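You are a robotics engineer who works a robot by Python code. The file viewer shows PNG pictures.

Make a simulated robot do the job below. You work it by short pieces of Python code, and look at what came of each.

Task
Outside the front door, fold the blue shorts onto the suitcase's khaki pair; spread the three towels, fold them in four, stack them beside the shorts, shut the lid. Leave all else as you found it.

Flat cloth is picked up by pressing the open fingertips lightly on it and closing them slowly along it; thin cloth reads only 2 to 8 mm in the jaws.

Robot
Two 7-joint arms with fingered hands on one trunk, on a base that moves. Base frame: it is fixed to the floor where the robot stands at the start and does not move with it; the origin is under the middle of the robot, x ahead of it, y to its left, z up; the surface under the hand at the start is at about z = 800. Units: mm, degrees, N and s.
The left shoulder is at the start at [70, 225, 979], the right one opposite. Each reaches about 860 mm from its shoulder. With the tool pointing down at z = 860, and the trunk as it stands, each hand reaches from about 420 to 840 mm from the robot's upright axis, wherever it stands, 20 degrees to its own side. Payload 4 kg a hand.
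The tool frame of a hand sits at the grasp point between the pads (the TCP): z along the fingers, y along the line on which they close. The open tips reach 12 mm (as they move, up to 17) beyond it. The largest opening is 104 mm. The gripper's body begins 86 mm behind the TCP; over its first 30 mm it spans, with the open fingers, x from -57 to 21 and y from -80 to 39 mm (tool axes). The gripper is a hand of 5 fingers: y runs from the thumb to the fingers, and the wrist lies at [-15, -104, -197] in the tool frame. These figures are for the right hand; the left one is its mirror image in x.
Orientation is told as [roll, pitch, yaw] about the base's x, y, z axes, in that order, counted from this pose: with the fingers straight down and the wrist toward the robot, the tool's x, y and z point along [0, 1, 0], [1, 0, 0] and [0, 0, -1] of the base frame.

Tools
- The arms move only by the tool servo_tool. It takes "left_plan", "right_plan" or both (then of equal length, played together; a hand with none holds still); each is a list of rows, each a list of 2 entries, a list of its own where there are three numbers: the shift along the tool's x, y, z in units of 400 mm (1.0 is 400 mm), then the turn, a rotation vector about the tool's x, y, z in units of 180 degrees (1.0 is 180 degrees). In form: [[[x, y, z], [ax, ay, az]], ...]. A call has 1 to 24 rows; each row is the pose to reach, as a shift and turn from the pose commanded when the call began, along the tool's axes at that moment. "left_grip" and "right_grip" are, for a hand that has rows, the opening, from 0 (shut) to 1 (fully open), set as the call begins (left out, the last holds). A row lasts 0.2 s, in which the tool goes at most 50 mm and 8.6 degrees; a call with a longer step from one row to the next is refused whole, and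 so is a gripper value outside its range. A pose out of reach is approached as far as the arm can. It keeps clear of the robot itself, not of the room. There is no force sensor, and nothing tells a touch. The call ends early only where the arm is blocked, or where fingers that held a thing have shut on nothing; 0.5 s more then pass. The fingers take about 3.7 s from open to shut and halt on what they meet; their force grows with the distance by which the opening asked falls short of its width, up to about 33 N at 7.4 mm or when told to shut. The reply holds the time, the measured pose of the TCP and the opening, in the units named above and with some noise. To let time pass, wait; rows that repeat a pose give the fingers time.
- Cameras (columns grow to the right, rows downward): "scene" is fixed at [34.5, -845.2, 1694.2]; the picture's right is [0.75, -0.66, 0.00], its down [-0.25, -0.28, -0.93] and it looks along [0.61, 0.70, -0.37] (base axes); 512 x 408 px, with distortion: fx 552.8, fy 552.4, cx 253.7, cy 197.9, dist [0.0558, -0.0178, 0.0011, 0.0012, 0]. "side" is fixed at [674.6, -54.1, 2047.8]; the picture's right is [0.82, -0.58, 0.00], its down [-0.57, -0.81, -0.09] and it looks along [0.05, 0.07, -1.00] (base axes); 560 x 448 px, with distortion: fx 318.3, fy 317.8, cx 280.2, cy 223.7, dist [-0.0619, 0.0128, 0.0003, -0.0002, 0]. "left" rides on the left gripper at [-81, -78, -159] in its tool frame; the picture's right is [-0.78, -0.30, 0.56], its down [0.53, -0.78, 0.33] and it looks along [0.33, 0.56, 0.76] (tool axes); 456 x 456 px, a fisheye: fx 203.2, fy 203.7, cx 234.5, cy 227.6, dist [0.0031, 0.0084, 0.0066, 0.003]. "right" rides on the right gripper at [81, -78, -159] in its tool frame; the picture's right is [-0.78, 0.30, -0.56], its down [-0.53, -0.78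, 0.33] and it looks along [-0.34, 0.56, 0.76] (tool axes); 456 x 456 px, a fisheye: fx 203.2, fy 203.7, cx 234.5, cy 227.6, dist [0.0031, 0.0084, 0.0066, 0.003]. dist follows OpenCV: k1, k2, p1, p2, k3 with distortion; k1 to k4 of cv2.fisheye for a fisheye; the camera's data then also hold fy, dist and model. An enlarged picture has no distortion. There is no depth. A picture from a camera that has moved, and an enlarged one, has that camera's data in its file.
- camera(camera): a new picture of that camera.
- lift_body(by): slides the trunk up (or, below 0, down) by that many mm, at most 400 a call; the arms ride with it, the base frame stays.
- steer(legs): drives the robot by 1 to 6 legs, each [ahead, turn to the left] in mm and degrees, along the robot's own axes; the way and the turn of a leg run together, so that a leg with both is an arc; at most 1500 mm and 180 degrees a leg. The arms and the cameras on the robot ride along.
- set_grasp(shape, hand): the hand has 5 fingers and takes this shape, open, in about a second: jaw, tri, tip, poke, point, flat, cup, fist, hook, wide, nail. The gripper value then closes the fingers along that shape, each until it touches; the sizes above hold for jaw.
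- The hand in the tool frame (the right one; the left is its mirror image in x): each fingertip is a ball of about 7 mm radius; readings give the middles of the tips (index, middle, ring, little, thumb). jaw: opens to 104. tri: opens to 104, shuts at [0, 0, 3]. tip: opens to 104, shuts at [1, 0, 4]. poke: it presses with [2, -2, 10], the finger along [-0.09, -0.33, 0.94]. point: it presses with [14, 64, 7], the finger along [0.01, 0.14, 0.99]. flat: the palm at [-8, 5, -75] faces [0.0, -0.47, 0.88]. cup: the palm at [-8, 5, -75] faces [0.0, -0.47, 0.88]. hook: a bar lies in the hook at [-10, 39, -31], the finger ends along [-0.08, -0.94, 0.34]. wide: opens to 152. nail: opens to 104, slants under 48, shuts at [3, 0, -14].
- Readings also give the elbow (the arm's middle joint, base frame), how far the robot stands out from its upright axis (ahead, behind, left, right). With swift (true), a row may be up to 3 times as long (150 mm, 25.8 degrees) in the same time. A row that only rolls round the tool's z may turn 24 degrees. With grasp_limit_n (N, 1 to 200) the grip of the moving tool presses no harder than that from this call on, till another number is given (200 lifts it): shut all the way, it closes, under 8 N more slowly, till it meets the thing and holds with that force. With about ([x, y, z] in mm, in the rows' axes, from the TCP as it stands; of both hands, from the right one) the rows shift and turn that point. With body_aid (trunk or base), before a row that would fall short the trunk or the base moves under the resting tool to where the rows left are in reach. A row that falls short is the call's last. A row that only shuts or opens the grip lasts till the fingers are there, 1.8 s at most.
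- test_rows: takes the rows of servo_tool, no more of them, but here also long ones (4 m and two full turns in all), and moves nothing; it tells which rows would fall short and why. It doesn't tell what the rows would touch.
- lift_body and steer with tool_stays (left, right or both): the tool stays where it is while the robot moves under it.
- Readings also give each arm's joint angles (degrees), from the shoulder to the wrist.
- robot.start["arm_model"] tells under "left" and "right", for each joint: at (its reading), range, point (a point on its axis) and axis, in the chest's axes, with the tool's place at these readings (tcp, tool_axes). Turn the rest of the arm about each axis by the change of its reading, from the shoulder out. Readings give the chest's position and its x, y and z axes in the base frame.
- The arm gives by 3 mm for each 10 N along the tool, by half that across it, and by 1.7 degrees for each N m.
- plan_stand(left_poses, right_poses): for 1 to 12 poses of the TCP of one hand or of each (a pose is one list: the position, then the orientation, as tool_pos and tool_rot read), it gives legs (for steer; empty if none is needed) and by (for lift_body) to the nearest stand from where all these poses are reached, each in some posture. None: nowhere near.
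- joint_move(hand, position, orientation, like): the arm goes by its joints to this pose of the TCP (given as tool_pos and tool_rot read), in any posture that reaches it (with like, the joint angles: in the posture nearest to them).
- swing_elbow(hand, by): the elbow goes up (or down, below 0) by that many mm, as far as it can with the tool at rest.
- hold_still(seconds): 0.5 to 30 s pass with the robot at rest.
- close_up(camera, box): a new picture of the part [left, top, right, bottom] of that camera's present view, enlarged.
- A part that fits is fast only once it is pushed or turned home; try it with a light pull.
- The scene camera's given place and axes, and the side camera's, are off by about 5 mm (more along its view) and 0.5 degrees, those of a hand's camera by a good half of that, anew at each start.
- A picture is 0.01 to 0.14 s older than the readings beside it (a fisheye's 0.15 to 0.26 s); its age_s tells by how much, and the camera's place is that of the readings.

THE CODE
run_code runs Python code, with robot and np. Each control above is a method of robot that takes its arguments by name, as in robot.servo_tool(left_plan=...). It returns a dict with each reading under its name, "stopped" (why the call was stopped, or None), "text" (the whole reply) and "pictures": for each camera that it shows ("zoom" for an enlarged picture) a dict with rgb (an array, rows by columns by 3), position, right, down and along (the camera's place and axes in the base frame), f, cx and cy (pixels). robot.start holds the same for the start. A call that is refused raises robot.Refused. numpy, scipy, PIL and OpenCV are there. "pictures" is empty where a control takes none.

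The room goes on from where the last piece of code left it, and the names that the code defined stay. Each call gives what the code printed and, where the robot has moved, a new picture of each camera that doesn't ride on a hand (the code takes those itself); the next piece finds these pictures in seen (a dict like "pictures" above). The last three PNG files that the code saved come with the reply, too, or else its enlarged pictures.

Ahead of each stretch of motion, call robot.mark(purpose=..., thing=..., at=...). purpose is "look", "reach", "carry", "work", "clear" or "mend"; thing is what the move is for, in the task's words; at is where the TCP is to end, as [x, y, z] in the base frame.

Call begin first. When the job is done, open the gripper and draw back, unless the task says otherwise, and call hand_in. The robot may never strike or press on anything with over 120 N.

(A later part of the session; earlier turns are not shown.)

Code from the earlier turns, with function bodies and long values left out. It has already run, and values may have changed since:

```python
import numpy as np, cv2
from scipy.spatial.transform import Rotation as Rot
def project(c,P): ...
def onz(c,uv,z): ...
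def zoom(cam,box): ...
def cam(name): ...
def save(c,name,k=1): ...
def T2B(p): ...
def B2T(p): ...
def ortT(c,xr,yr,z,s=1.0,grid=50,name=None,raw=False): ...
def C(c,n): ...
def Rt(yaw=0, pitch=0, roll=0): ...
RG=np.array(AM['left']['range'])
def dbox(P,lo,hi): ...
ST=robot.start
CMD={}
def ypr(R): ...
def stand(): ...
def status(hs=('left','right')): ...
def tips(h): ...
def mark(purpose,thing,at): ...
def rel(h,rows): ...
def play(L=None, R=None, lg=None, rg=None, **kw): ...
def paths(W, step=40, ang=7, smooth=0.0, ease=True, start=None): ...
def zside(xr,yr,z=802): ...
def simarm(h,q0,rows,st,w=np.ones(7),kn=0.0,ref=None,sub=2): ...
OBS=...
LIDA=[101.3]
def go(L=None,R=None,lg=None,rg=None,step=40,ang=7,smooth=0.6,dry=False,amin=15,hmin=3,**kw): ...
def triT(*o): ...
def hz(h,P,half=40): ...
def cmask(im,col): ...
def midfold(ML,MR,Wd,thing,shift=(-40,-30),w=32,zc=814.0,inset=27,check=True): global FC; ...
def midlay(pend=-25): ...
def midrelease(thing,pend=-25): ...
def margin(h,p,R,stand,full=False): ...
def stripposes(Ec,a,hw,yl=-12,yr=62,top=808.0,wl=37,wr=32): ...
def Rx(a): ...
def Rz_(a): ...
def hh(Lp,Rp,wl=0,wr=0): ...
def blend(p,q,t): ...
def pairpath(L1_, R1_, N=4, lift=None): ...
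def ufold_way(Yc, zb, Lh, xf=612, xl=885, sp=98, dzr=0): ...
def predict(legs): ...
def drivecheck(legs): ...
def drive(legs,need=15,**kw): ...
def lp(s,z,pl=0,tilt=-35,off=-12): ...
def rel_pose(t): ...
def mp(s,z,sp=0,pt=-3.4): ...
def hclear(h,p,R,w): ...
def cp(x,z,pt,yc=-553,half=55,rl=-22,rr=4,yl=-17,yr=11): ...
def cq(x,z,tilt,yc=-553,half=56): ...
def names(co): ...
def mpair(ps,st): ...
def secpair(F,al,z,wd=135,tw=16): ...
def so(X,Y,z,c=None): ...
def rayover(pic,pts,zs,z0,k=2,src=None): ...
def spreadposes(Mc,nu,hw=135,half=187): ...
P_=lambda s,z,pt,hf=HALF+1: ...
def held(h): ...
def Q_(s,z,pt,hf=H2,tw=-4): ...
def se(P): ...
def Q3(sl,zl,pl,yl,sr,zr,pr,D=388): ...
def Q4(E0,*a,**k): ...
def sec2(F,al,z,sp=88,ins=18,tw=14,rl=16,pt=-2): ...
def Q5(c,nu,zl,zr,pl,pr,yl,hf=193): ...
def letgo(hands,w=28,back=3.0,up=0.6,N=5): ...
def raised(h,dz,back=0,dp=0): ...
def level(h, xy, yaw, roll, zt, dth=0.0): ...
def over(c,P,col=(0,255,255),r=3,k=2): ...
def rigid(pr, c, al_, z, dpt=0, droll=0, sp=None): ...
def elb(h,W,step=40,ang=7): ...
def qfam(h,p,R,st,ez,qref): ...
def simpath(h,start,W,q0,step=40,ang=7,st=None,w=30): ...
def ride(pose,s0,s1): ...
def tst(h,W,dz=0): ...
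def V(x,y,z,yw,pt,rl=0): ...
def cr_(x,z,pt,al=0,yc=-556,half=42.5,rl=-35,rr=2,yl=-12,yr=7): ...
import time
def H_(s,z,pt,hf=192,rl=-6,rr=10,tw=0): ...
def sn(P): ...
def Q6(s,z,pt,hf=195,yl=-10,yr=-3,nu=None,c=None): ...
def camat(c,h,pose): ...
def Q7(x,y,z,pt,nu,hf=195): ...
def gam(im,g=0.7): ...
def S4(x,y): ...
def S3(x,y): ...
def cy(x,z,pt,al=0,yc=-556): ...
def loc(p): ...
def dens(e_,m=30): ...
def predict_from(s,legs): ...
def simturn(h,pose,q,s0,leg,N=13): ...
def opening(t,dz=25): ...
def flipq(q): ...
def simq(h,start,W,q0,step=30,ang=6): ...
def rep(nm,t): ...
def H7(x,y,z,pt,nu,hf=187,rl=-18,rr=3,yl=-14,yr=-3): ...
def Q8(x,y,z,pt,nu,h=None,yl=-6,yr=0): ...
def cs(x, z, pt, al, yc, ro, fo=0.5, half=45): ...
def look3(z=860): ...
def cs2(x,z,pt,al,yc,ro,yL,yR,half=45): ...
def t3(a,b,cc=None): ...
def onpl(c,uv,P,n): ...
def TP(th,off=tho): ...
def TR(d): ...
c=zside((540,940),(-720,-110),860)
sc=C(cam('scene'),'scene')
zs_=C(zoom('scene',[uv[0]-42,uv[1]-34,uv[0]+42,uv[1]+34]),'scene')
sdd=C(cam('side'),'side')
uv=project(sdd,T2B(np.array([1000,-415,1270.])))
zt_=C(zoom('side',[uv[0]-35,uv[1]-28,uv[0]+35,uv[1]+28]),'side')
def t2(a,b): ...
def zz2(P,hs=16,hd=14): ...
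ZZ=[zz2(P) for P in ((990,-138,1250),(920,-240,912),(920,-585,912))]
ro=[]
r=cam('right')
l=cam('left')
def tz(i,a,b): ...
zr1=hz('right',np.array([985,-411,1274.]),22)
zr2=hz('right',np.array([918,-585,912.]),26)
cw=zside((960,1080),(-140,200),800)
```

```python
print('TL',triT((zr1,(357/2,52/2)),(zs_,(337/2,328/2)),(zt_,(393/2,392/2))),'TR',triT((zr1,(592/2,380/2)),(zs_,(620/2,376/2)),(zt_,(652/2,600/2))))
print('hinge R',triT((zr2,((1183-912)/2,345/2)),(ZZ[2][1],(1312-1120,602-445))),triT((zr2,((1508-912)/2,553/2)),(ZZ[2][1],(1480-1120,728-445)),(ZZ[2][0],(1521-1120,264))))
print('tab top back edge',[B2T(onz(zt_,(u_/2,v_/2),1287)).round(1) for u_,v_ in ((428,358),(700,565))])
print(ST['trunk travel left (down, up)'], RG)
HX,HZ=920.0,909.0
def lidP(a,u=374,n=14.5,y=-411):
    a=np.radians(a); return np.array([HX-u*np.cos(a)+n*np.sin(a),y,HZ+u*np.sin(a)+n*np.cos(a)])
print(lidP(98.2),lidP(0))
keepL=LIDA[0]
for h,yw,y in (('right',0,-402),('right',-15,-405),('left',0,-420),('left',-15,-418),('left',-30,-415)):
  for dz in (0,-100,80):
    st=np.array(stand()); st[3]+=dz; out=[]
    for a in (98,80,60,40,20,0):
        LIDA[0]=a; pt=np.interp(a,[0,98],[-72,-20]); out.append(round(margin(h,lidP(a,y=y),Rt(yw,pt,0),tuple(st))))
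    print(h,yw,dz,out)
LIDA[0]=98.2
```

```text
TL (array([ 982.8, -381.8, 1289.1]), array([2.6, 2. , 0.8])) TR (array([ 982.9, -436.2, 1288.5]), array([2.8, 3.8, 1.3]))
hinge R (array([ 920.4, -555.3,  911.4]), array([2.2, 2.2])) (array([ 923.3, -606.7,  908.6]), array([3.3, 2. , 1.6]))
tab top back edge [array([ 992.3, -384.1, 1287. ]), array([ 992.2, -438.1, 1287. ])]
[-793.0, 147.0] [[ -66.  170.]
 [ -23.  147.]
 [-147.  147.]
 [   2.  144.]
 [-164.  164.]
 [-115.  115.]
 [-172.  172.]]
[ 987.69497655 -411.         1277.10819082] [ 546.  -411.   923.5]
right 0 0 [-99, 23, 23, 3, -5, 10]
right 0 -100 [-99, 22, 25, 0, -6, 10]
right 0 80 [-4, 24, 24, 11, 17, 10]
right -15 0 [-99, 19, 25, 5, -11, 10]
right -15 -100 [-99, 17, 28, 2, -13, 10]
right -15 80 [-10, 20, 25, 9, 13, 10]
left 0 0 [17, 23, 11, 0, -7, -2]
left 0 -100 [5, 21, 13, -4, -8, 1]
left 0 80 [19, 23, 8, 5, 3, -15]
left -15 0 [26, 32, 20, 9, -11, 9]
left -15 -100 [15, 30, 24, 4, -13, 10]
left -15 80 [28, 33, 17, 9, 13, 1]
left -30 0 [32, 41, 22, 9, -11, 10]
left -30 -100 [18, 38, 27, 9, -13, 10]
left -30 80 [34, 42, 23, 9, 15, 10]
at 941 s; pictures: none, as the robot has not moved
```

```python
import itertools
def arcm(h,st,yw0,yw1,p0,p1,y,As=(98,70,45,30,15,0)):
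    out=[]
    for a in As:
        LIDA[0]=a; f=a/98; out.append(round(margin(h,lidP(a,y=y),Rt(yw1+(yw0-yw1)*f,p1+(p0-p1)*f,0),tuple(st))))
    LIDA[0]=98.2
    return out
res=[]
t0=time.time()
for ah,tn,dz in itertools.product((0,-50,-90,-130),(0,-12,-24),(0,70,135)):
    st=np.array(predict([[ah,tn]])); st[3]+=dz
    for yw0,yw1,p0,p1 in ((-25,-25,-25,-65),(-15,-15,-25,-65),(-25,-10,-35,-65)):
        m=arcm('left',st,yw0,yw1,p0,p1,-416); res.append((min(m),'left',ah,tn,dz,yw0,yw1,p0,p1,m))
for ah,tn,dz in itertools.product((0,-40),(0,12,24),(0,70,135)):
    st=np.array(predict([[ah,tn]])); st[3]+=dz
    for yw0,yw1,p0,p1 in ((0,0,-35,-65),(0,-15,-35,-65),(0,15,-35,-65)):
        m=arcm('right',st,yw0,yw1,p0,p1,-402); res.append((min(m),'right',ah,tn,dz,yw0,yw1,p0,p1,m))
res.sort(key=lambda r:-r[0]); print(time.time()-t0)
for r_ in res[:22]: print(r_)
print([r_ for r_ in res if r_[2]==0 and r_[3]==0][:8])
```

```text
0.41326355934143066
(19, 'left', -130, -24, 70, -25, -25, -25, -65, [27, 39, 24, 21, 21, 19])
(18, 'right', -40, 12, 135, 0, 15, -35, -65, [23, 35, 18, 25, 30, 18])
(17, 'left', -90, -12, 70, -25, -25, -25, -65, [25, 41, 25, 17, 18, 18])
(17, 'left', -90, -24, 135, -25, -25, -25, -65, [46, 32, 23, 18, 26, 17])
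(17, 'right', -40, 12, 135, 0, 0, -35, -65, [23, 35, 17, 18, 41, 19])
(16, 'left', -130, -24, 70, -15, -15, -25, -65, [24, 31, 25, 18, 20, 16])
(16, 'left', -130, -24, 135, -25, -25, -25, -65, [28, 41, 30, 25, 27, 16])
(15, 'left', -130, -24, 0, -25, -25, -25, -65, [22, 40, 20, 21, 15, 19])
(15, 'left', -130, -24, 0, -15, -15, -25, -65, [20, 31, 21, 18, 15, 19])
(15, 'left', -130, -24, 0, -25, -10, -35, -65, [35, 34, 24, 18, 15, 16])
(13, 'left', -90, -24, 70, -25, -25, -25, -65, [46, 30, 17, 13, 17, 19])
(13, 'left', -130, -24, 70, -25, -10, -35, -65, [38, 37, 27, 18, 19, 13])
(13, 'right', -40, 12, 135, 0, -15, -35, -65, [23, 35, 17, 13, 36, 19])
(12, 'left', -50, 0, 70, -25, -25, -25, -65, [21, 36, 23, 13, 16, 12])
(12, 'left', -90, -12, 0, -25, -25, -25, -65, [20, 41, 22, 16, 12, 19])
(12, 'left', -90, -12, 0, -15, -15, -25, -65, [17, 33, 16, 14, 12, 15])
(12, 'left', -130, -12, 0, -25, -10, -35, -65, [13, 40, 23, 20, 15, 12])
(12, 'right', 0, 12, 135, 0, 15, -35, -65, [28, 28, 12, 20, 30, 19])
(11, 'left', -50, -12, 135, -25, -25, -25, -65, [45, 33, 20, 14, 23, 11])
(11, 'left', -50, -24, 135, -25, -25, -25, -65, [46, 23, 17, 11, 26, 17])
(11, 'left', -90, -12, 0, -25, -10, -35, -65, [33, 35, 20, 14, 11, 12])
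(11, 'left', -90, -12, 70, -15, -15, -25, -65, [22, 32, 22, 16, 15, 11])
[(8, 'right', 0, 0, 70, 0, 15, -35, -65, [8, 26, 13, 12, 27, 19]), (7, 'right', 0, 0, 135, 0, 0, -35, -65, [7, 29, 17, 14, 37, 19]), (7, 'right', 0, 0, 135, 0, -15, -35, -65, [7, 27, 15, 10, 34, 19]), (7, 'right', 0, 0, 135, 0, 15, -35, -65, [7, 28, 20, 20, 32, 18]), (5, 'left', 0, 0, 135, -25, -25, -25, -65, [34, 34, 16, 7, 17, 5]), (5, 'right', 0, 0, 0, 0, 15, -35, -65, [7, 25, 7, 5, 11, 19]), (3, 'right', 0, 0, 70, 0, 0, -35, -65, [8, 27, 11, 3, 21, 19]), (-1, 'right', 0, 0, 0, 0, 0, -35, -65, [7, 25, 6, 3, -1, 19])]
at 941 s; pictures: none, as the robot has not moved
```

```python
u=project(sdd,T2B(np.array([1040,-760,1420.]))); print(u)
a1=C(zoom('side',[490,228,560,284]),'side'); a2=hz('right',np.array([1040,-760,1400.]),45); a3=hz('left',np.array([1040,-760,1400.]),45)
def st_(im):
    g=im.astype(float).mean(2); lo_,hi_=np.percentile(g,[25,99]); g=cv2.GaussianBlur(g,(0,0),1.5); return np.repeat(np.clip((g-lo_)/(hi_-lo_)*255,0,255).astype(np.uint8)[...,None],3,2)
ims=[]
for c_2 in (a1,a2,a3):
    im=st_(c_2['rgb']).copy()
    for X_,Y_,col in ((1035,-760,(255,0,0)),(1060,-760,(0,160,0)),(1035,-785,(0,0,255))):
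        for z_ in np.arange(1150,1700,25):
            u=project(c_2,T2B(np.array([X_,Y_,z_],float)))
            if 0<=u[0]<im.shape[1] and 0<=u[1]<im.shape[0]: cv2.circle(im,(int(u[0]),int(u[1])),2,col,-1)
    ims.append(np.pad(im,((0,456-im.shape[0]),(0,0),(0,0))))
save(np.hstack(ims),'a.png',1.2)
```

```text
[595.97912919 255.81598202]
at 941 s; pictures: a.png
```

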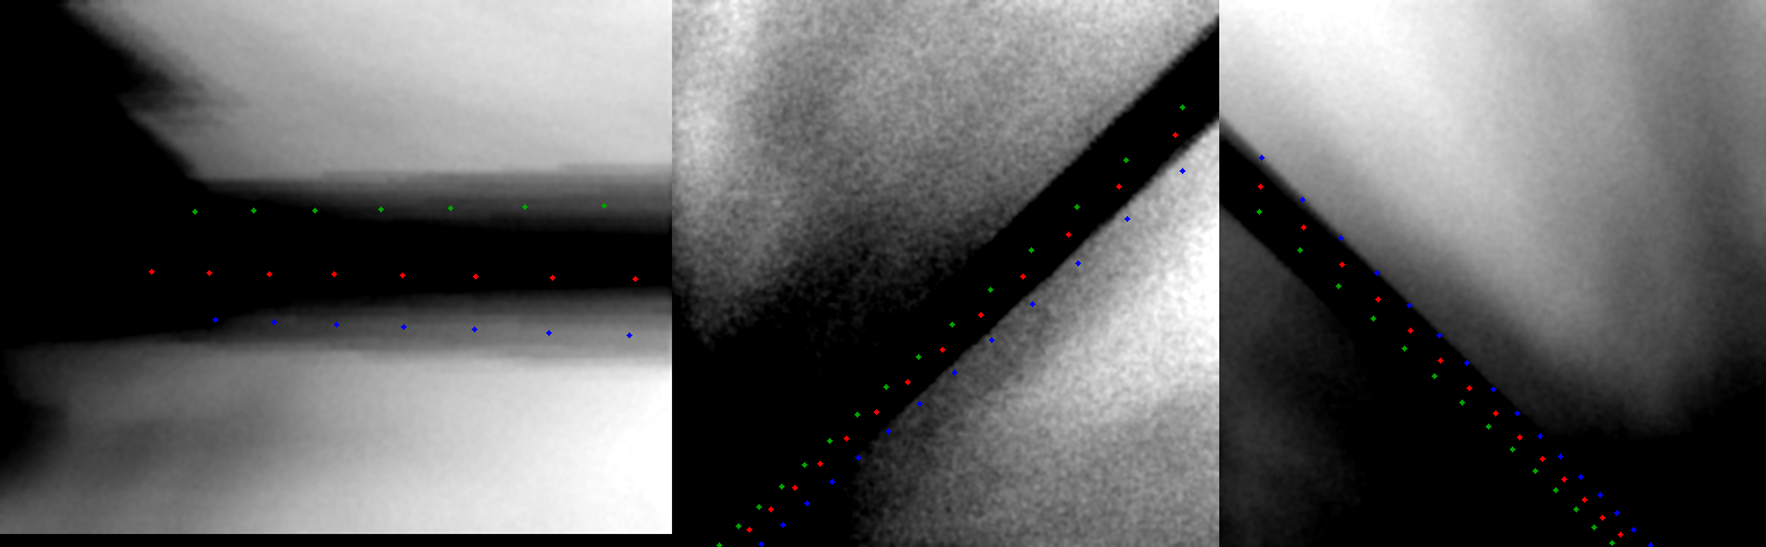

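```python
OBS['wallB']=((1033,-800,0),(1200,800,2500))
def arcpose(a,y=-420,yw0=-10,yw1=-12,u=371.5,pe=-68,n=14.5):
    pt=np.interp(a,[-2,0,30,65,80,98.2],[pe,pe,-47,-27,-22,-20]); yw=np.interp(a,[0,50,85,98.2],[yw1,min(yw0,yw1)-6,yw0-4,yw0])
    R=Rt(yw,pt,0); return lidP(a,u=u,n=n,y=y)-R@[0,0,3.3],R
def arcm2(st,**k):
    out=[]
    for a in (98.2,85,70,55,40,30,20,10,0):
        LIDA[0]=a; out.append(round(margin('left',*arcpose(a,**k),tuple(st))))
    LIDA[0]=98.2; return out
res=[]
for ah,tn,dz in itertools.product((-60,-90,-120,-150),(-6,-12,-18,-24,-30),(0,35,70,105)):
    st=np.array(predict([[ah,tn]])); st[3]+=dz
    m=arcm2(st); res.append((min(m),ah,tn,dz,m))
res.sort(key=lambda r:-r[0])
for r_ in res[:14]: print(r_)
```

```text
(14, -120, -24, 35, [17, 43, 35, 24, 20, 16, 14, 19, 15])
(14, -120, -30, 70, [30, 42, 31, 20, 22, 15, 15, 20, 14])
(14, -150, -30, 70, [16, 45, 34, 23, 25, 20, 19, 21, 14])
(13, -120, -24, 0, [14, 42, 34, 24, 17, 16, 13, 16, 16])
(13, -120, -24, 70, [20, 44, 35, 23, 21, 17, 15, 19, 13])
(13, -150, -30, 35, [13, 44, 33, 23, 22, 20, 17, 21, 16])
(12, -90, -24, 70, [34, 41, 31, 19, 17, 12, 12, 18, 12])
(12, -120, -30, 35, [28, 40, 30, 20, 19, 16, 12, 19, 16])
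(11, -90, -18, 35, [21, 43, 33, 23, 17, 13, 11, 16, 13])
(11, -90, -30, 105, [46, 39, 29, 20, 18, 12, 15, 19, 11])
(11, -120, -30, 105, [32, 43, 31, 24, 22, 17, 18, 19, 11])
(11, -150, -30, 105, [17, 47, 35, 25, 26, 21, 22, 19, 11])
(10, -90, -12, 35, [10, 39, 36, 27, 17, 15, 12, 14, 10])
(10, -90, -18, 0, [18, 42, 33, 25, 16, 14, 10, 14, 14])
at 941 s; pictures: none, as the robot has not moved
```

```python
Lw=[V(690,-330,1060,-45,-22,-5),V(800,-190,1190,0,-20,0)]
Rw=[V(610,-575,1025,0,-23,3),V(545,-560,1015,0,-27,3)]
o=paths({'left':Lw,'right':Rw},45,8,0.6); print([hh(a,b,30,50) for a,b in zip(o['left'],o['right'])])
go(L=Lw,R=Rw,step=45,ang=8,dry=True)
s1=predict([[-120,-24]]); print(np.round(s1),ride(Lw[-1],stand(),s1)[0].round(),ride(Rw[-1],stand(),s1)[0].round()); print(ST['stands out'])
```

```text
[134, 144, 162, 183, 193, 209, 231, 258, 290, 326, 342]
left arm clearance (162, 'cleft', 0) hand (84, 'front', 0) joint margin 0 j 6 end elbow [679.0, 97.0, 1196.0]
right arm clearance (72, 'wallR', 0) hand (89, 'front', 6) joint margin 10 j 4 end elbow [67.0, -596.0, 1048.0]
ok 11 rows
[ 129. -110.  -50. 1298.] [ 653. -351. 1190.] [ 270. -586. 1015.]
[650.0, 270.0, 480.0, 460.0]
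at 941 s; pictures: scene, side
```

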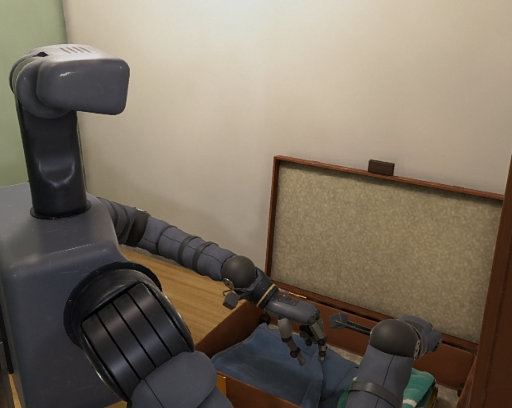

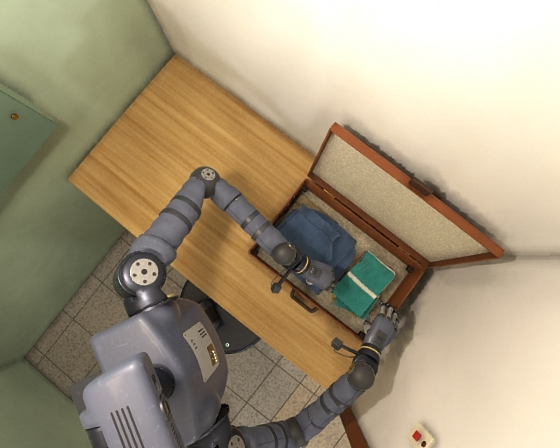

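```python
def chain(Lw,legs=[[-120,-24]],dz=0,q0=None,**k):
    s0=stand(); s1=np.array(predict(legs)); s1[3]+=dz; s1=tuple(s1)
    q=simpath('left',CMD['left'],Lw,q0 if q0 is not None else ST['left_joint angles'],45,8)
    p=ride(Lw[-1],s0,s1); G_=arcpose(98.2,**k)
    q=simpath('left',p,[(G_[0]+[-110,20,50],Rt(-20,-30,0)),(G_[0]+[-12,0,42],G_[1]),G_],q,45,8,st=s1,w=26)
    rows=[arcpose(a,**k) for a in np.linspace(98.2,0,25)]; sim=simarm('left',q,rows,s1)
    for i in range(0,25,3):
        qq,S_,E,W=sim[i]; FA=np.array([E*(1-t)+W*t for t in np.linspace(0,1,5)]); pc=(FA-[s1[0],s1[1],s1[3]])@Rz_(s1[2])
        print('  ',i,qq.round().astype(int).tolist(),'E',E.round().astype(int).tolist(),'W',W.round().astype(int).tolist(),'chest',round(dbox(pc,(-80,-150,-230),(185,150,120)).min()-50),'table',round(dbox(FA,*OBS['table']).min()-55))
Lw=[V(690,-350,1050,-55,-24,-5),V(780,-250,1140,-25,-28,0)]
chain(Lw)
for a in (98.2,70,40,20,0):
    LIDA[0]=a; print(a,margin('left',*arcpose(a),s1,True))
LIDA[0]=98.2
```

```text
left arm clearance (164, 'cleft', 0) hand (87, 'front', 0) joint margin 8 j 4 end elbow [651.0, 136.0, 1171.0]
   elbows [[655, 78, 1132], [643, 131, 1150]] q [51, 52, -54, 136, 14, -85, 67]
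left arm clearance (152, 'wallB', 11) hand (1, 'lid', 11) joint margin 10 j 4 end elbow [648.0, -151.0, 1308.0]
   elbows [[653, 7, 1178], [668, -19, 1225], [667, -94, 1283]] q [89, 29, -50, 41, 19, -72, 43]
   0 [89, 29, -50, 41, 19, -72, 43] E [648, -151, 1308] W [826, -376, 1427] chest 235 table 453
   3 [82, 36, -49, 70, 20, -86, 49] E [662, -110, 1273] W [746, -365, 1429] chest 253 table 418
   6 [77, 39, -49, 91, 18, -97, 57] E [664, -93, 1250] W [662, -359, 1410] chest 251 table 395
   9 [71, 39, -53, 107, 12, -105, 66] E [660, -88, 1224] W [578, -351, 1366] chest 215 table 369
   12 [66, 37, -61, 119, -1, -111, 74] E [650, -93, 1193] W [500, -343, 1300] chest 165 table 338
   15 [60, 31, -73, 122, -18, -115, 80] E [628, -114, 1155] W [431, -345, 1218] chest 127 table 300
   18 [49, 24, -81, 116, -39, -115, 83] E [587, -120, 1096] W [377, -348, 1122] chest 93 table 241
   21 [37, 18, -84, 101, -57, -115, 90] E [536, -110, 1044] W [344, -353, 1014] chest 66 table 159
   24 [30, 11, -86, 78, -66, -115, 103] E [486, -114, 1015] W [332, -359, 902] chest 69 table 47
98.2 (14.2, {'q': [84.0, 5.0, 25.0, 42.0, -44.0, -66.0, 15.0], 'psi': -25, 'ok': [-30.0, 130.0], 'E': [584.0, -246.0, 1281.0], 'd': 613, 'cm': 190, 'rm': 152})
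70 (34.1, {'q': [118.0, 45.0, -111.0, 96.0, 47.0, -81.0, 88.0], 'psi': 105, 'ok': [-5.0, 130.0], 'E': [656.0, -47.0, 1408.0], 'd': 458, 'cm': 238, 'rm': 163})
40 (16.8, {'q': [31.0, 10.0, -35.0, 122.0, -44.0, -98.0, 44.0], 'psi': 25, 'ok': [5.0, 140.0], 'E': [499.0, -127.0, 1025.0], 'd': 347, 'cm': 76, 'rm': 80})
20 (12.7, {'q': [24.0, 16.0, -61.0, 111.0, -65.0, -102.0, 72.0], 'psi': 35, 'ok': [10.0, 45.0], 'E': [494.0, -78.0, 1008.0], 'd': 395, 'cm': 41, 'rm': 53})
0 (15.6, {'q': [12.0, 6.0, -59.0, 78.0, -91.0, -96.0, 99.0], 'psi': 20, 'ok': [-5.0, 40.0], 'E': [407.0, -67.0, 977.0], 'd': 522, 'cm': 64, 'rm': 47})
at 941 s; pictures: none, as the robot has not moved
```

```python
def arcpose(a,y=-411,f0=-15,f1=-35,u=371.5,pe=-70,n=14.5,ps_=-19):
    pt=np.interp(a,[-2,0,30,65,80,98.2],[pe,pe,-50,-29,-23,ps_]); ph=np.interp(a,[0,50,98.2],[f1,f1,f0])
    nn=np.array([np.sin(np.radians(a)),0,np.cos(np.radians(a))])
    R=Rot.from_rotvec(np.radians(ph)*nn).as_matrix()@Rt(0,pt,0); return lidP(a,u=u,n=n,y=y)-R@[0,0,3.3],R
res=[]
for ah,tn,dz in itertools.product((0,-60,-90,-120,-150),(0,-12,-18,-24,-30),(0,70)):
    st=np.array(predict([[ah,tn]])); st[3]+=dz
    for f0,f1 in ((-15,-25),(-20,-35),(-30,-45)):
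        m=arcm2(st,f0=f0,f1=f1); res.append((min(m),ah,tn,dz,f0,f1,m))
res.sort(key=lambda r:-r[0])
for r_ in res[:14]: print(r_)
print([r_ for r_ in res if r_[3]==0][:5])
chain(Lw,f0=-20,f1=-35)
```

```text
(13, -60, 0, 70, -20, -35, [13, 31, 37, 29, 23, 16, 16, 22, 13])
(13, -60, 0, 70, -30, -45, [19, 35, 41, 27, 24, 19, 18, 26, 13])
(13, -60, -12, 70, -30, -45, [43, 48, 30, 18, 17, 13, 15, 28, 13])
(13, -90, -12, 0, -30, -45, [24, 48, 37, 21, 15, 17, 13, 19, 13])
(13, -90, -12, 70, -15, -25, [18, 43, 35, 24, 22, 17, 15, 22, 13])
(13, -90, -12, 70, -20, -35, [21, 46, 39, 25, 22, 19, 17, 25, 13])
(13, -90, -12, 70, -30, -45, [28, 48, 37, 23, 22, 19, 20, 28, 13])
(13, -90, -18, 70, -15, -25, [29, 42, 32, 23, 21, 14, 14, 24, 13])
(13, -90, -18, 70, -20, -35, [33, 44, 34, 20, 18, 15, 17, 27, 13])
(13, -90, -18, 70, -30, -45, [39, 48, 31, 19, 18, 16, 18, 30, 13])
(13, -90, -24, 70, -15, -25, [40, 40, 30, 18, 17, 13, 15, 25, 13])
(13, -90, -24, 70, -30, -45, [50, 46, 26, 14, 14, 16, 18, 31, 13])
(13, -120, -12, 70, -30, -45, [13, 47, 44, 29, 26, 25, 25, 29, 13])
(13, -120, -18, 0, -20, -35, [13, 46, 39, 24, 17, 20, 16, 19, 13])
[(13, -90, -12, 0, -30, -45, [24, 48, 37, 21, 15, 17, 13, 19, 13]), (13, -120, -18, 0, -20, -35, [13, 46, 39, 24, 17, 20, 16, 19, 13]), (13, -120, -18, 0, -30, -45, [20, 48, 39, 22, 16, 18, 17, 21, 13]), (13, -120, -24, 0, -15, -25, [20, 40, 33, 22, 17, 19, 13, 17, 13]), (13, -120, -24, 0, -20, -35, [24, 43, 37, 19, 13, 16, 13, 19, 13])]
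left arm clearance (164, 'cleft', 0) hand (87, 'front', 0) joint margin 8 j 4 end elbow [651.0, 136.0, 1171.0]
   elbows [[655, 78, 1132], [643, 131, 1150]] q [51, 52, -54, 136, 14, -85, 67]
left arm clearance (157, 'wallB', 13) hand (2, 'lid', 13) joint margin 10 j 4 end elbow [657.0, -127.0, 1280.0]
   elbows [[652, 8, 1178], [668, -12, 1224], [671, -69, 1269], [657, -129, 1287]] q [83, 33, -43, 52, 15, -75, 65]
   0 [83, 33, -43, 52, 15, -75, 65] E [657, -127, 1280] W [821, -352, 1417] chest 245 table 425
   3 [74, 40, -41, 80, 16, -86, 74] E [664, -83, 1240] W [738, -333, 1409] chest 260 table 385
   6 [66, 44, -41, 101, 14, -91, 82] E [662, -53, 1210] W [656, -314, 1379] chest 248 table 355
   9 [58, 46, -44, 118, 5, -94, 90] E [655, -32, 1183] W [579, -296, 1327] chest 197 table 328
   12 [50, 46, -53, 129, -11, -95, 95] E [642, -20, 1152] W [511, -281, 1256] chest 141 table 297
   15 [44, 42, -66, 131, -32, -97, 97] E [622, -25, 1117] W [452, -277, 1180] chest 95 table 262
   18 [38, 38, -78, 124, -51, -98, 99] E [598, -28, 1084] W [408, -274, 1091] chest 59 table 229
   21 [33, 33, -87, 111, -65, -99, 104] E [571, -33, 1057] W [382, -272, 994] chest 55 table 139
   24 [29, 27, -92, 91, -73, -100, 111] E [540, -47, 1032] W [374, -270, 894] chest 91 table 39
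at 941 s; pictures: none, as the robot has not moved
```

```python
Lw=[V(700,-360,1050,-55,-26,-8),V(800,-270,1150,-22,-32,-8)]
Rw=[V(615,-578,1022,0,-23,3),V(555,-565,1010,0,-25,3)]
o=paths({'left':Lw,'right':Rw},40,8,0.6); print(min(hh(a,b,30,50) for a,b in zip(o['left'],o['right'])))
chain(Lw,legs=[[-120,-20]],f0=-22,f1=-35,pe=-68)
mark('reach','suitcase lid',lidP(98.2))
go(L=Lw,R=Rw,step=40,ang=8)
drive([[-120,-20]])
status()
```

```text
134
left arm clearance (163, 'cleft', 0) hand (89, 'front', 0) joint margin 12 j 4 end elbow [646.0, 135.0, 1159.0]
   elbows [[655, 78, 1132], [638, 133, 1144]] q [48, 51, -51, 132, 12, -76, 70]
left arm clearance (157, 'wallB', 12) hand (2, 'lid', 12) joint margin 14 j 4 end elbow [643.0, -129.0, 1286.0]
   elbows [[636, 37, 1167], [658, -15, 1225], [656, -85, 1276], [643, -129, 1286]] q [85, 26, -43, 46, 15, -72, 66]
   0 [85, 26, -43, 46, 15, -72, 66] E [643, -129, 1286] W [821, -348, 1415] chest 230 table 431
   3 [75, 34, -41, 77, 15, -83, 74] E [652, -82, 1239] W [738, -329, 1407] chest 246 table 384
   6 [67, 38, -41, 98, 12, -89, 81] E [650, -52, 1206] W [657, -311, 1377] chest 240 table 351
   9 [59, 40, -45, 115, 4, -91, 88] E [642, -31, 1175] W [580, -295, 1327] chest 198 table 320
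   12 [51, 40, -54, 126, -12, -92, 93] E [628, -17, 1143] W [511, -281, 1256] chest 142 table 288
   15 [45, 38, -66, 128, -32, -94, 95] E [607, -17, 1110] W [452, -277, 1180] chest 97 table 255
   18 [39, 34, -78, 122, -50, -95, 98] E [583, -17, 1079] W [409, -274, 1093] chest 63 table 224
   21 [34, 30, -87, 110, -64, -95, 103] E [558, -21, 1053] W [382, -271, 999] chest 58 table 144
   24 [30, 25, -92, 91, -72, -96, 111] E [529, -34, 1031] W [373, -270, 902] chest 85 table 47
left arm clearance (162, 'cleft', 0) hand (87, 'front', 0) joint margin 12 j 4 end elbow [646.0, 135.0, 1159.0]
right arm clearance (72, 'wallR', 0) hand (84, 'front', 6) joint margin 12 j 4 end elbow [83.0, -603.0, 1046.0]
drive ends [126.0, -113.0, -46.0, 1298.0] clearance {'left': (128, 0, np.float64(0.1)), 'right': (94, 0, np.float64(0.7))}
t 945.7 stand [124.5, -113.3, -45.9, 1297.8]
  left [636.8, -393.7, 1150.8] [-41.9, -32.1, -8.2] err [0.0, 0.0, 0.0] w 26.4 elbow [631.0, 40.0, 1157.0] q [47, 50, -50, 132, 12, -76, 69]
  right [305.4, -586.0, 1010.8] [-20.4, -25.2, 3.1] err [0.0, 0.0, 0.0] w 50.5 elbow [-149.0, -457.0, 1044.0] q [-8, 40, -4, 132, 40, -49, 6]
at 946 s; pictures: scene, side
```

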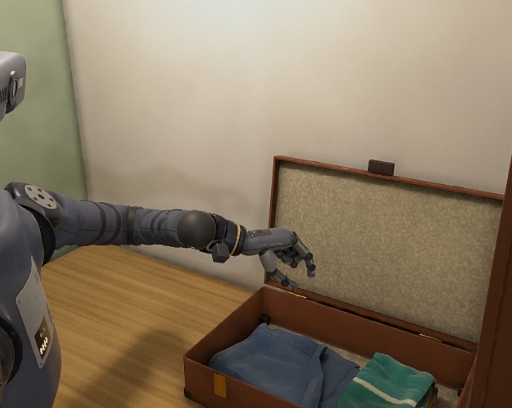

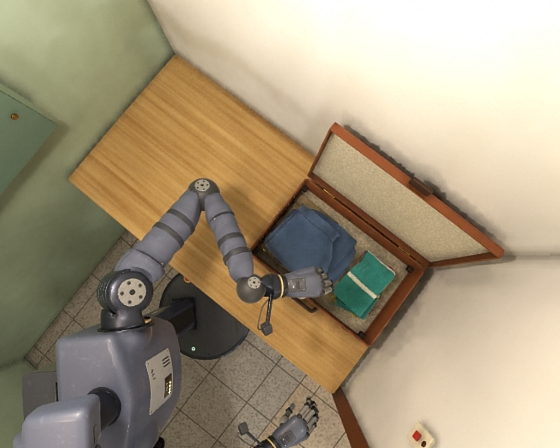

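```python
PACK=zside((540,940),(-720,-110),860); ortT(PACK,(540,940),(-720,-110),860,s=1.7,grid=50,name='a.png')
PACKS=C(zoom('scene',[250,310,460,408]),'scene')
AK=dict(f0=-22,f1=-35,pe=-68)
G_=arcpose(98.2,**AK); print(G_[0].round(1),ypr(G_[1]))
W=[(G_[0]+[-130,12,30],Rt(-22,-28,-12)),(G_[0]+[-45,0,48],G_[1]),(G_[0]+[-3,0,40],G_[1])]
mark('reach','suitcase lid',G_[0])
go(L=W,lg=28,step=[45,35,14],ang=7,grasp_limit_n=25)
print(tips('left').round(1)); status(('left',))
zl1=hz('left',lidP(98.2)+[0,0,15],45)
uv=project(sc,T2B(np.array([990,-411,1295.]))); zs_=C(zoom('scene',[uv[0]-42,uv[1]-34,uv[0]+42,uv[1]+34]),'scene')
save(np.hstack([gam(zl1['rgb'],0.8),np.pad(zs_['rgb'],((0,46),(0,0),(0,0)))]),'b.png',1.8)
```

```text
[ 986.2 -409.9 1277.5] [ 10.3 -17.  -22.8]
left arm clearance (160, 'wallB', 14) hand (11, 'wallB', 14) joint margin 14 j 4 end elbow [638.0, -138.0, 1315.0]
[[1005.7 -409.6 1320. ]
 [ 963.7 -388.5 1353.3]
 [ 957.9 -370.1 1354.5]
 [ 953.7 -358.7 1356.4]
 [ 965.  -415.8 1308.1]]
t 949.2 stand [126.1, -113.6, -45.9, 1297.6]
  left [984.4, -410.8, 1316.5] [10.2, -17.0, -22.8] err [1.2, -0.9, -1.0] w 29.4 elbow [639.0, -140.0, 1312.0] q [90, 25, -42, 42, 15, -73, 63]
at 949 s; pictures: scene, side, a.png, b.png
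```

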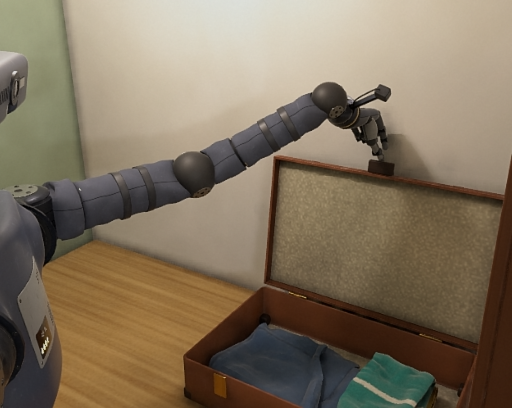

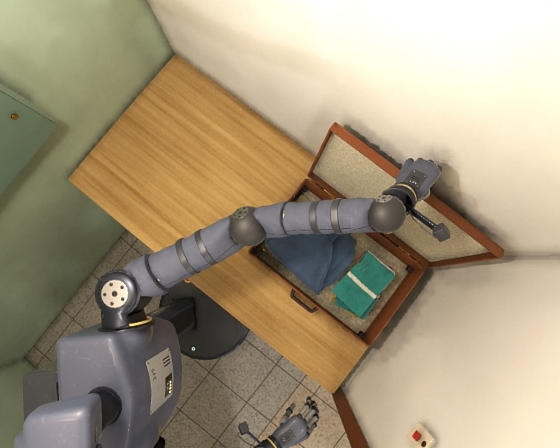

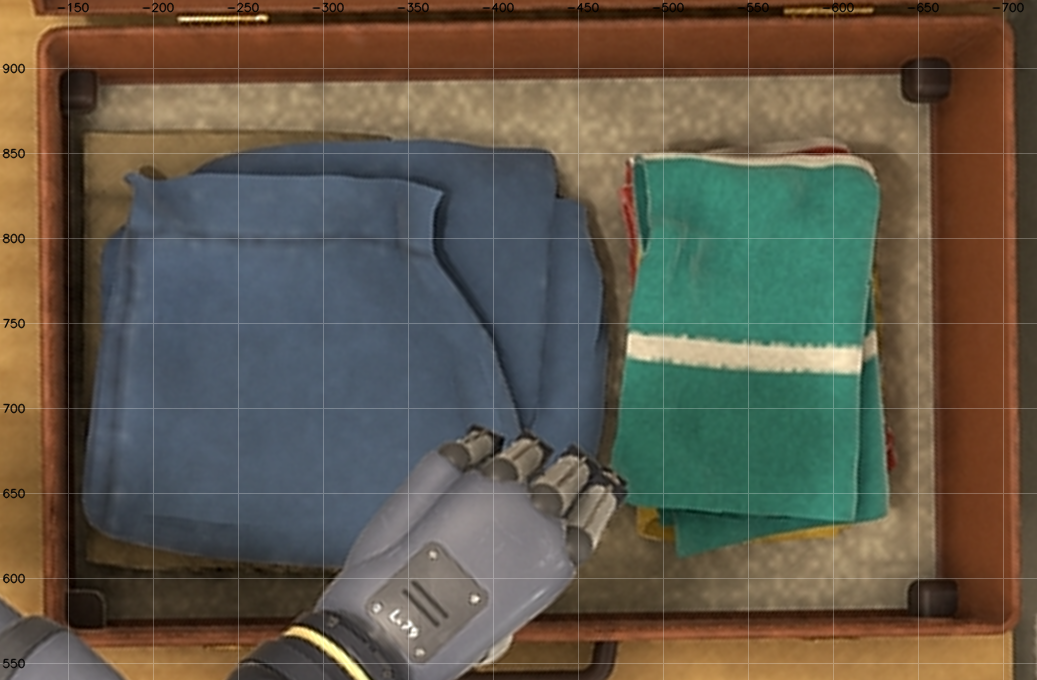

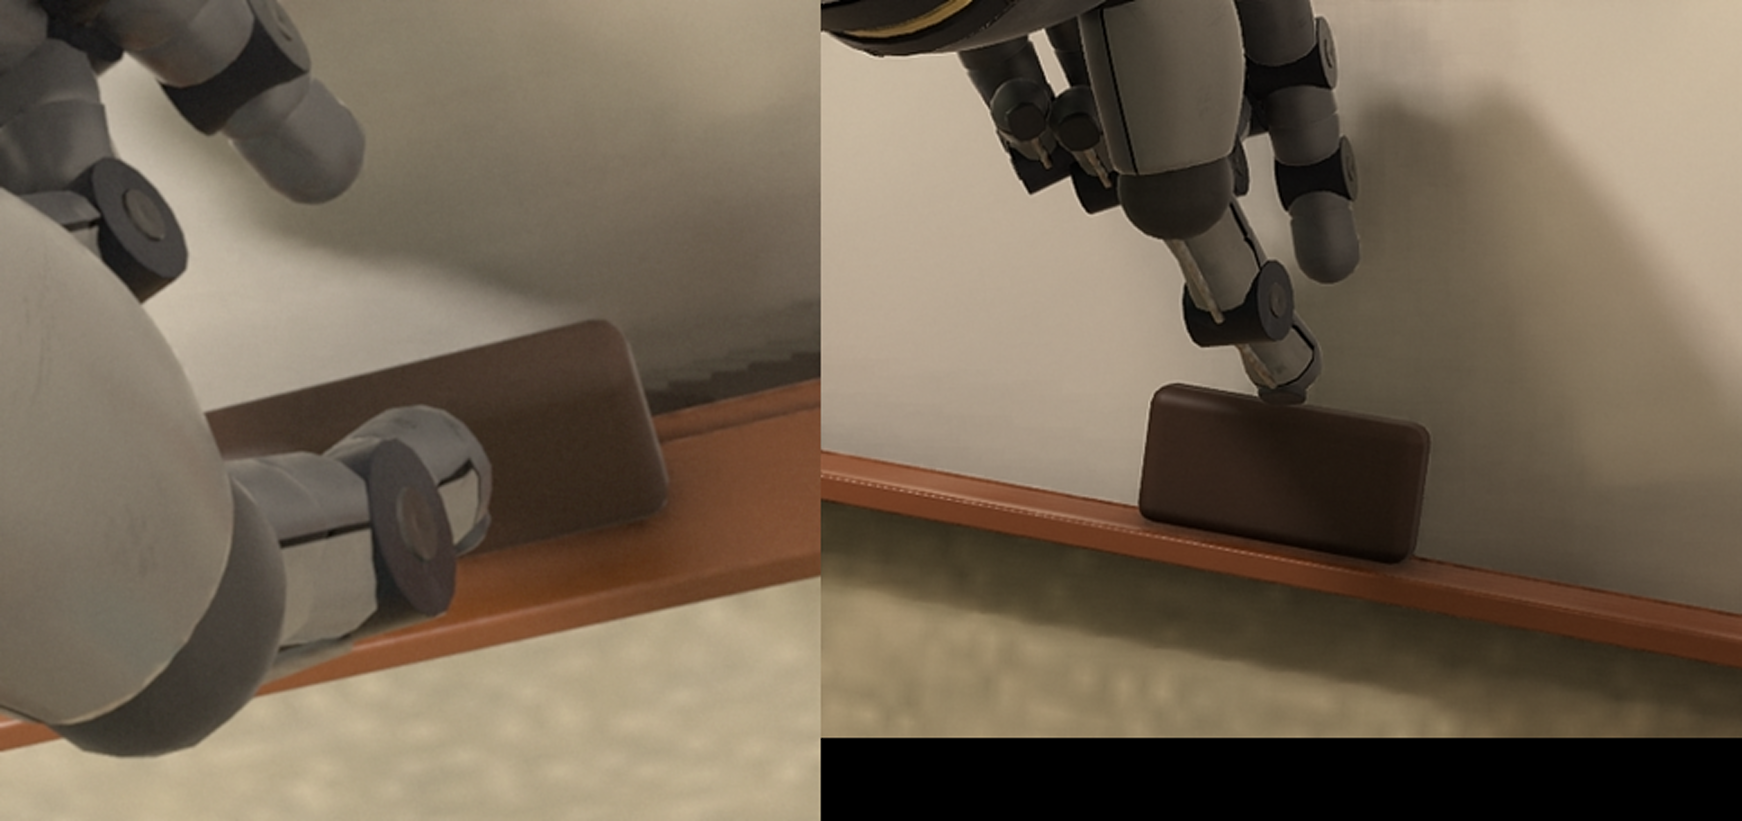

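```python
T_=tips('left')
print('scene tips',(project(zs_,T2B(T_[[0,4]]))*1.8+[821,0]).round())
print('hand tips',(project(zl1,T2B(T_[[0,4]]))*1.8).round())
print('tab TR',triT((zl1,(607/1.8,328/1.8)),(zs_,((1415-821)/1.8,432/1.8))),'BR',triT((zl1,(660/1.8,503/1.8)),(zs_,((1402-821)/1.8,558/1.8))))
print('model TR, BR in hand cam',(project(zl1,T2B(np.array([[984.5,-437,1286.5],[980.8,-439.3,1260.8]])))*1.8).round())
```

```text
scene tips [[1322.  244.]
 [1277.  351.]]
hand tips [[321. 132.]
 [427. 461.]]
tab TR (array([ 993.9, -437. , 1285.6]), array([0.5, 0.5])) BR (array([ 983.7, -438.6, 1260.5]), array([1.8, 1.8]))
model TR, BR in hand cam [[621. 381.]
 [679. 511.]]
at 949 s; pictures: none, as the robot has not moved
```

```python
G0=(G_[0]+[1,0,1.5],G_[1]); p,_=CMD['left']
play(L=[(p+[3,0,-8],G_[1]),(G0[0]+[1.5,0,19],G_[1]),(G0[0]+[1,0,8],G_[1]),(G0[0]+[0.3,0,2],G_[1]),G0])
print(tips('left').round(1)[[0,4]])
play(L=[G0,(G0[0]+[0,0,-0.5],G0[1]),(G0[0]+[0,0,-1],G0[1]),(G0[0]+[0,0,-1],G0[1]),(G0[0]+[0,0,-1],G0[1])],lg=0,grasp_limit_n=25)
print(np.array(ST['left_fingertips']).round(1)[[0,4]],tips('left').round(1)[[0,4]]); status(('left',))
def lidlook(a):
    zl1=hz('left',lidP(a),40)
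    uv=project(sc,T2B(lidP(a))); uv=np.clip(uv,[42,34],[470,374]); zs_=C(zoom('scene',[uv[0]-42,uv[1]-34,uv[0]+42,uv[1]+34]),'scene')
    save(np.hstack([gam(zl1['rgb'],0.75),np.pad(gam(zs_['rgb'],0.8),((0,456-zs_['rgb'].shape[0]),(0,0),(0,0)))]),'b.png',1.6); return zl1,zs_
zl1,zs_=lidlook(98.2)
```

```text
[[1010.2 -409.6 1281.6]
 [ 969.5 -415.9 1269.7]]
[[ -0.5   7.8   3.9]
 [ -1.7 -18.7   3.3]] [[ 996.8 -411.2 1276.3]
 [ 971.6 -416.6 1269.9]]
t 953.2 stand [125.8, -113.7, -45.9, 1297.7]
  left [988.2, -410.8, 1277.4] [10.2, -16.3, -22.8] err [0.9, -0.9, -0.6] w 9.3 elbow [642.0, -133.0, 1288.0] q [85, 26, -42, 44, 14, -71, 65]
at 953 s; pictures: scene, side, b.png
```

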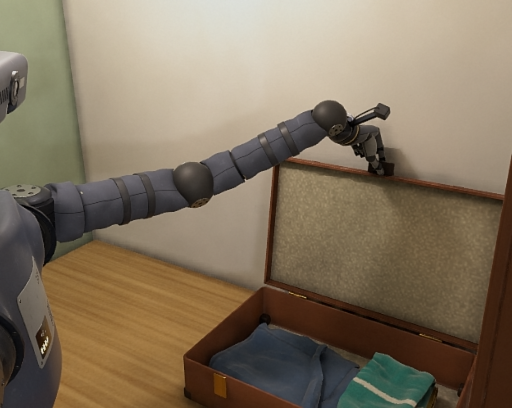

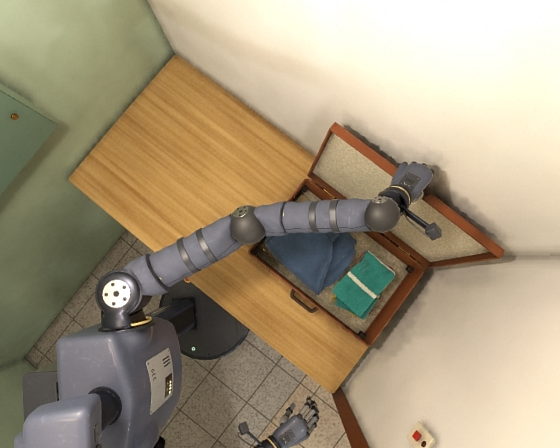

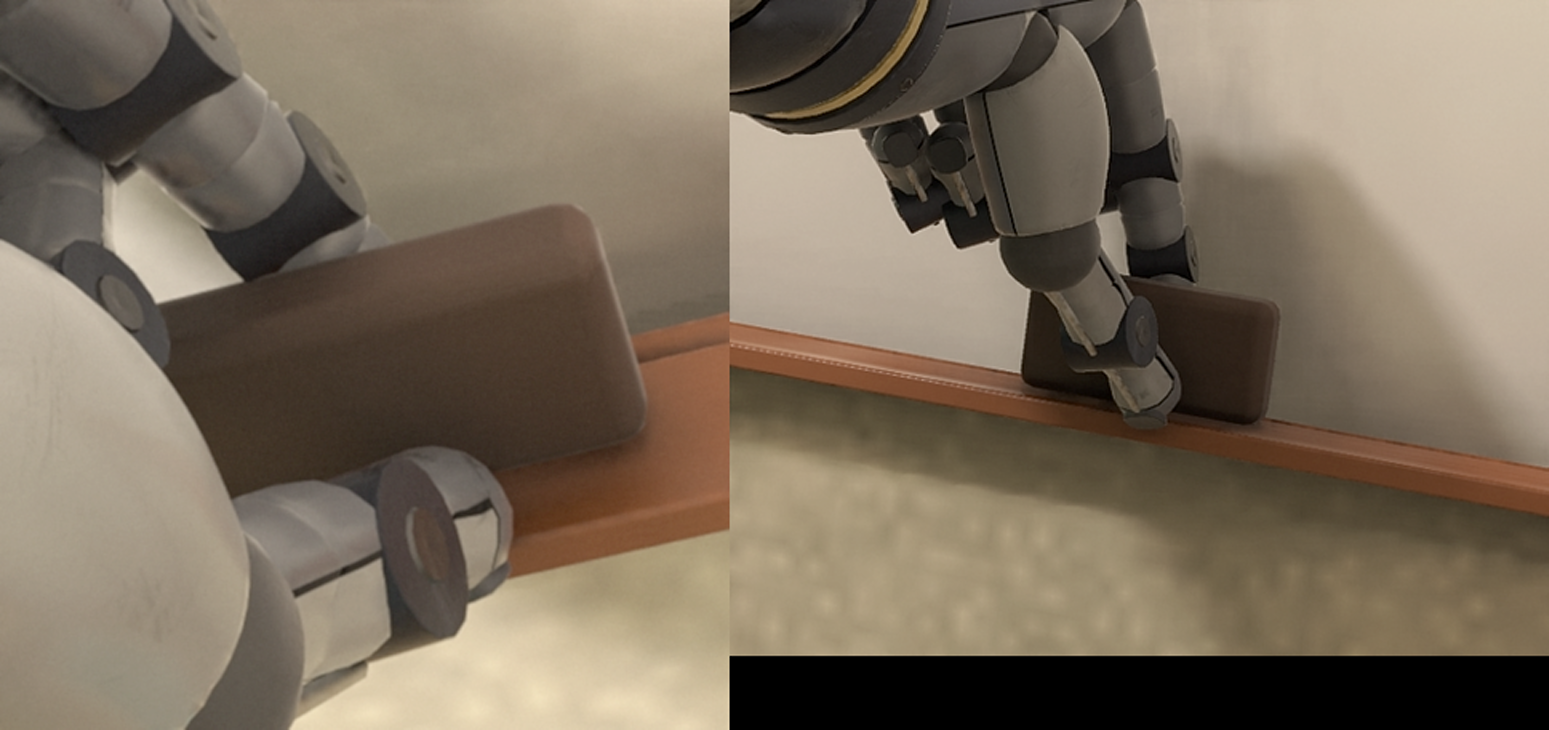

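```python
PC=np.array([-1.1,-5.4,3.6])
def arcp(a,u=371.0,y=-413.5):
    _,R=arcpose(a,**AK); return lidP(a,u=u,y=y)-R@PC,R
def arcrows(a0,a1,da=3.5,**k):
    N=max(2,int(np.ceil(abs(a1-a0)/da))); v=np.r_[0.35,0.75,np.ones(max(0,N-2)),0.75,0.35]; f=np.cumsum(v)/v.sum()
    return [arcp(a0+(a1-a0)*x,**k) for x in f]
print(arcp(97.75)[0].round(1),CMD['left'][0].round(1))
allr=[arcp(a) for a in np.linspace(97,0,24)]
print(robot.test_rows(left_plan=rel('left',allr))['text'][:300])
mark('work','suitcase lid',arcp(0)[0])
play(L=arcrows(97.75,70))
LIDA[0]=70
def pinchinfo():
    T_=tips('left')[[0,4]]; c_=T_.mean(0); d=c_-[HX,0,HZ]; r_=np.hypot(d[0],d[2])
    print('tips',np.array(ST['left_fingertips']).round(1)[[0,4]].tolist(),'radius',r_.round(1),'angle',np.degrees(np.arctan2(d[2],-d[0])-np.arcsin(14.5/r_)).round(1))
pinchinfo(); status(('left',))
zl1,zs_=lidlook(70)
```

```text
[ 988.2 -410.4 1279. ] [ 987.2 -409.9 1278. ]
every row is in reach
left fingertips at the last pose, as now bent (base frame): [[648.0, -248.0, 935.0], [593.0, -219.0, 948.0], [592.0, -201.0, 948.0], [591.0, -188.0, 950.0], [638.0, -244.0, 910.0]]
tips [[-2.5, 2.9, 3.2], [-1.3, -17.0, 3.5]] radius 371.0 angle 69.8
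t 955.6 stand [125.5, -114.3, -45.9, 1298.1]
  left [810.6, -412.0, 1266.6] [4.0, -26.0, -31.2] err [0.4, -1.5, -0.6] w 4.7 elbow [650.0, -46.0, 1200.0] q [65, 39, -42, 102, 11, -89, 84]
at 956 s; pictures: scene, side, b.png
```

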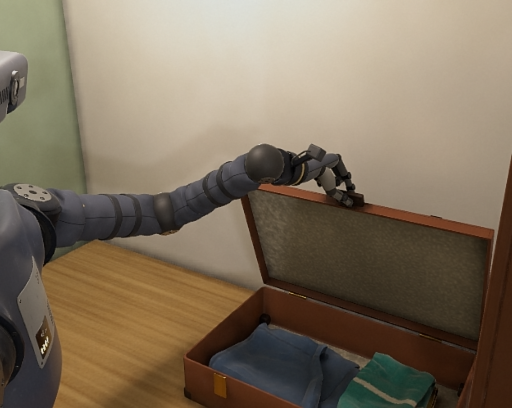

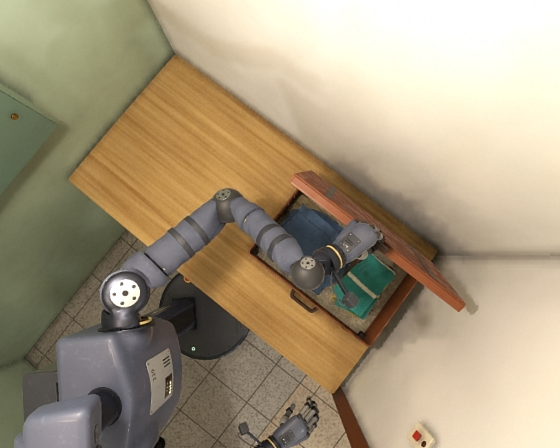

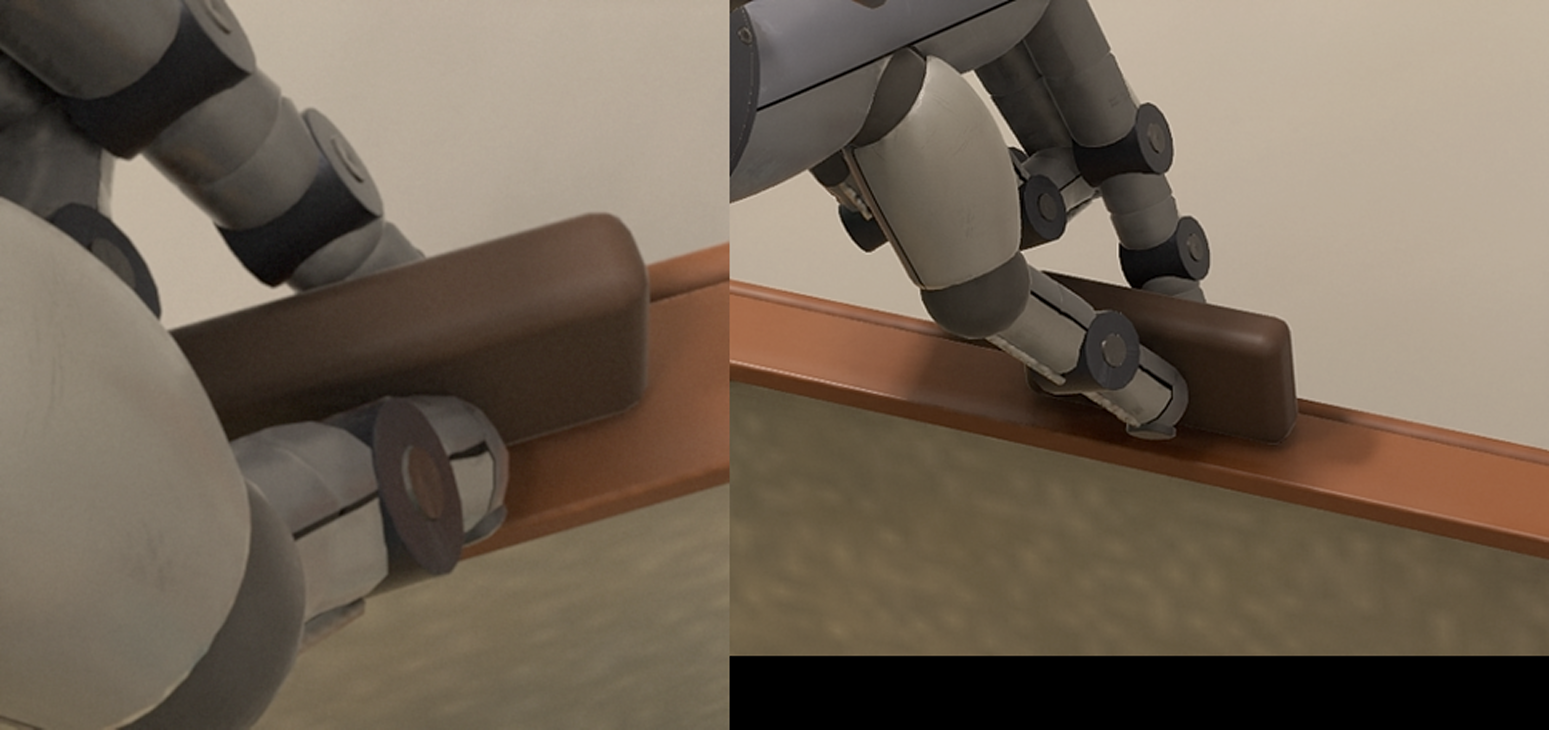

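```python
play(L=arcrows(70,25,da=4))
LIDA[0]=25
pinchinfo(); status(('left',))
zl1,zs_=lidlook(25)
```

```text
tips [[-1.7, 1.2, 3.1], [-0.5, -19.4, 2.7]] radius 369.9 angle 24.4
t 958.9 stand [126.3, -115.8, -45.9, 1297.6]
  left [593.2, -414.8, 1083.4] [-11.2, -55.0, -25.3] err [1.9, -3.5, -1.6] w 3.1 elbow [587.0, -20.0, 1083.0] q [40, 35, -78, 122, -49, -95, 99]
at 959 s; pictures: scene, side, b.png
```

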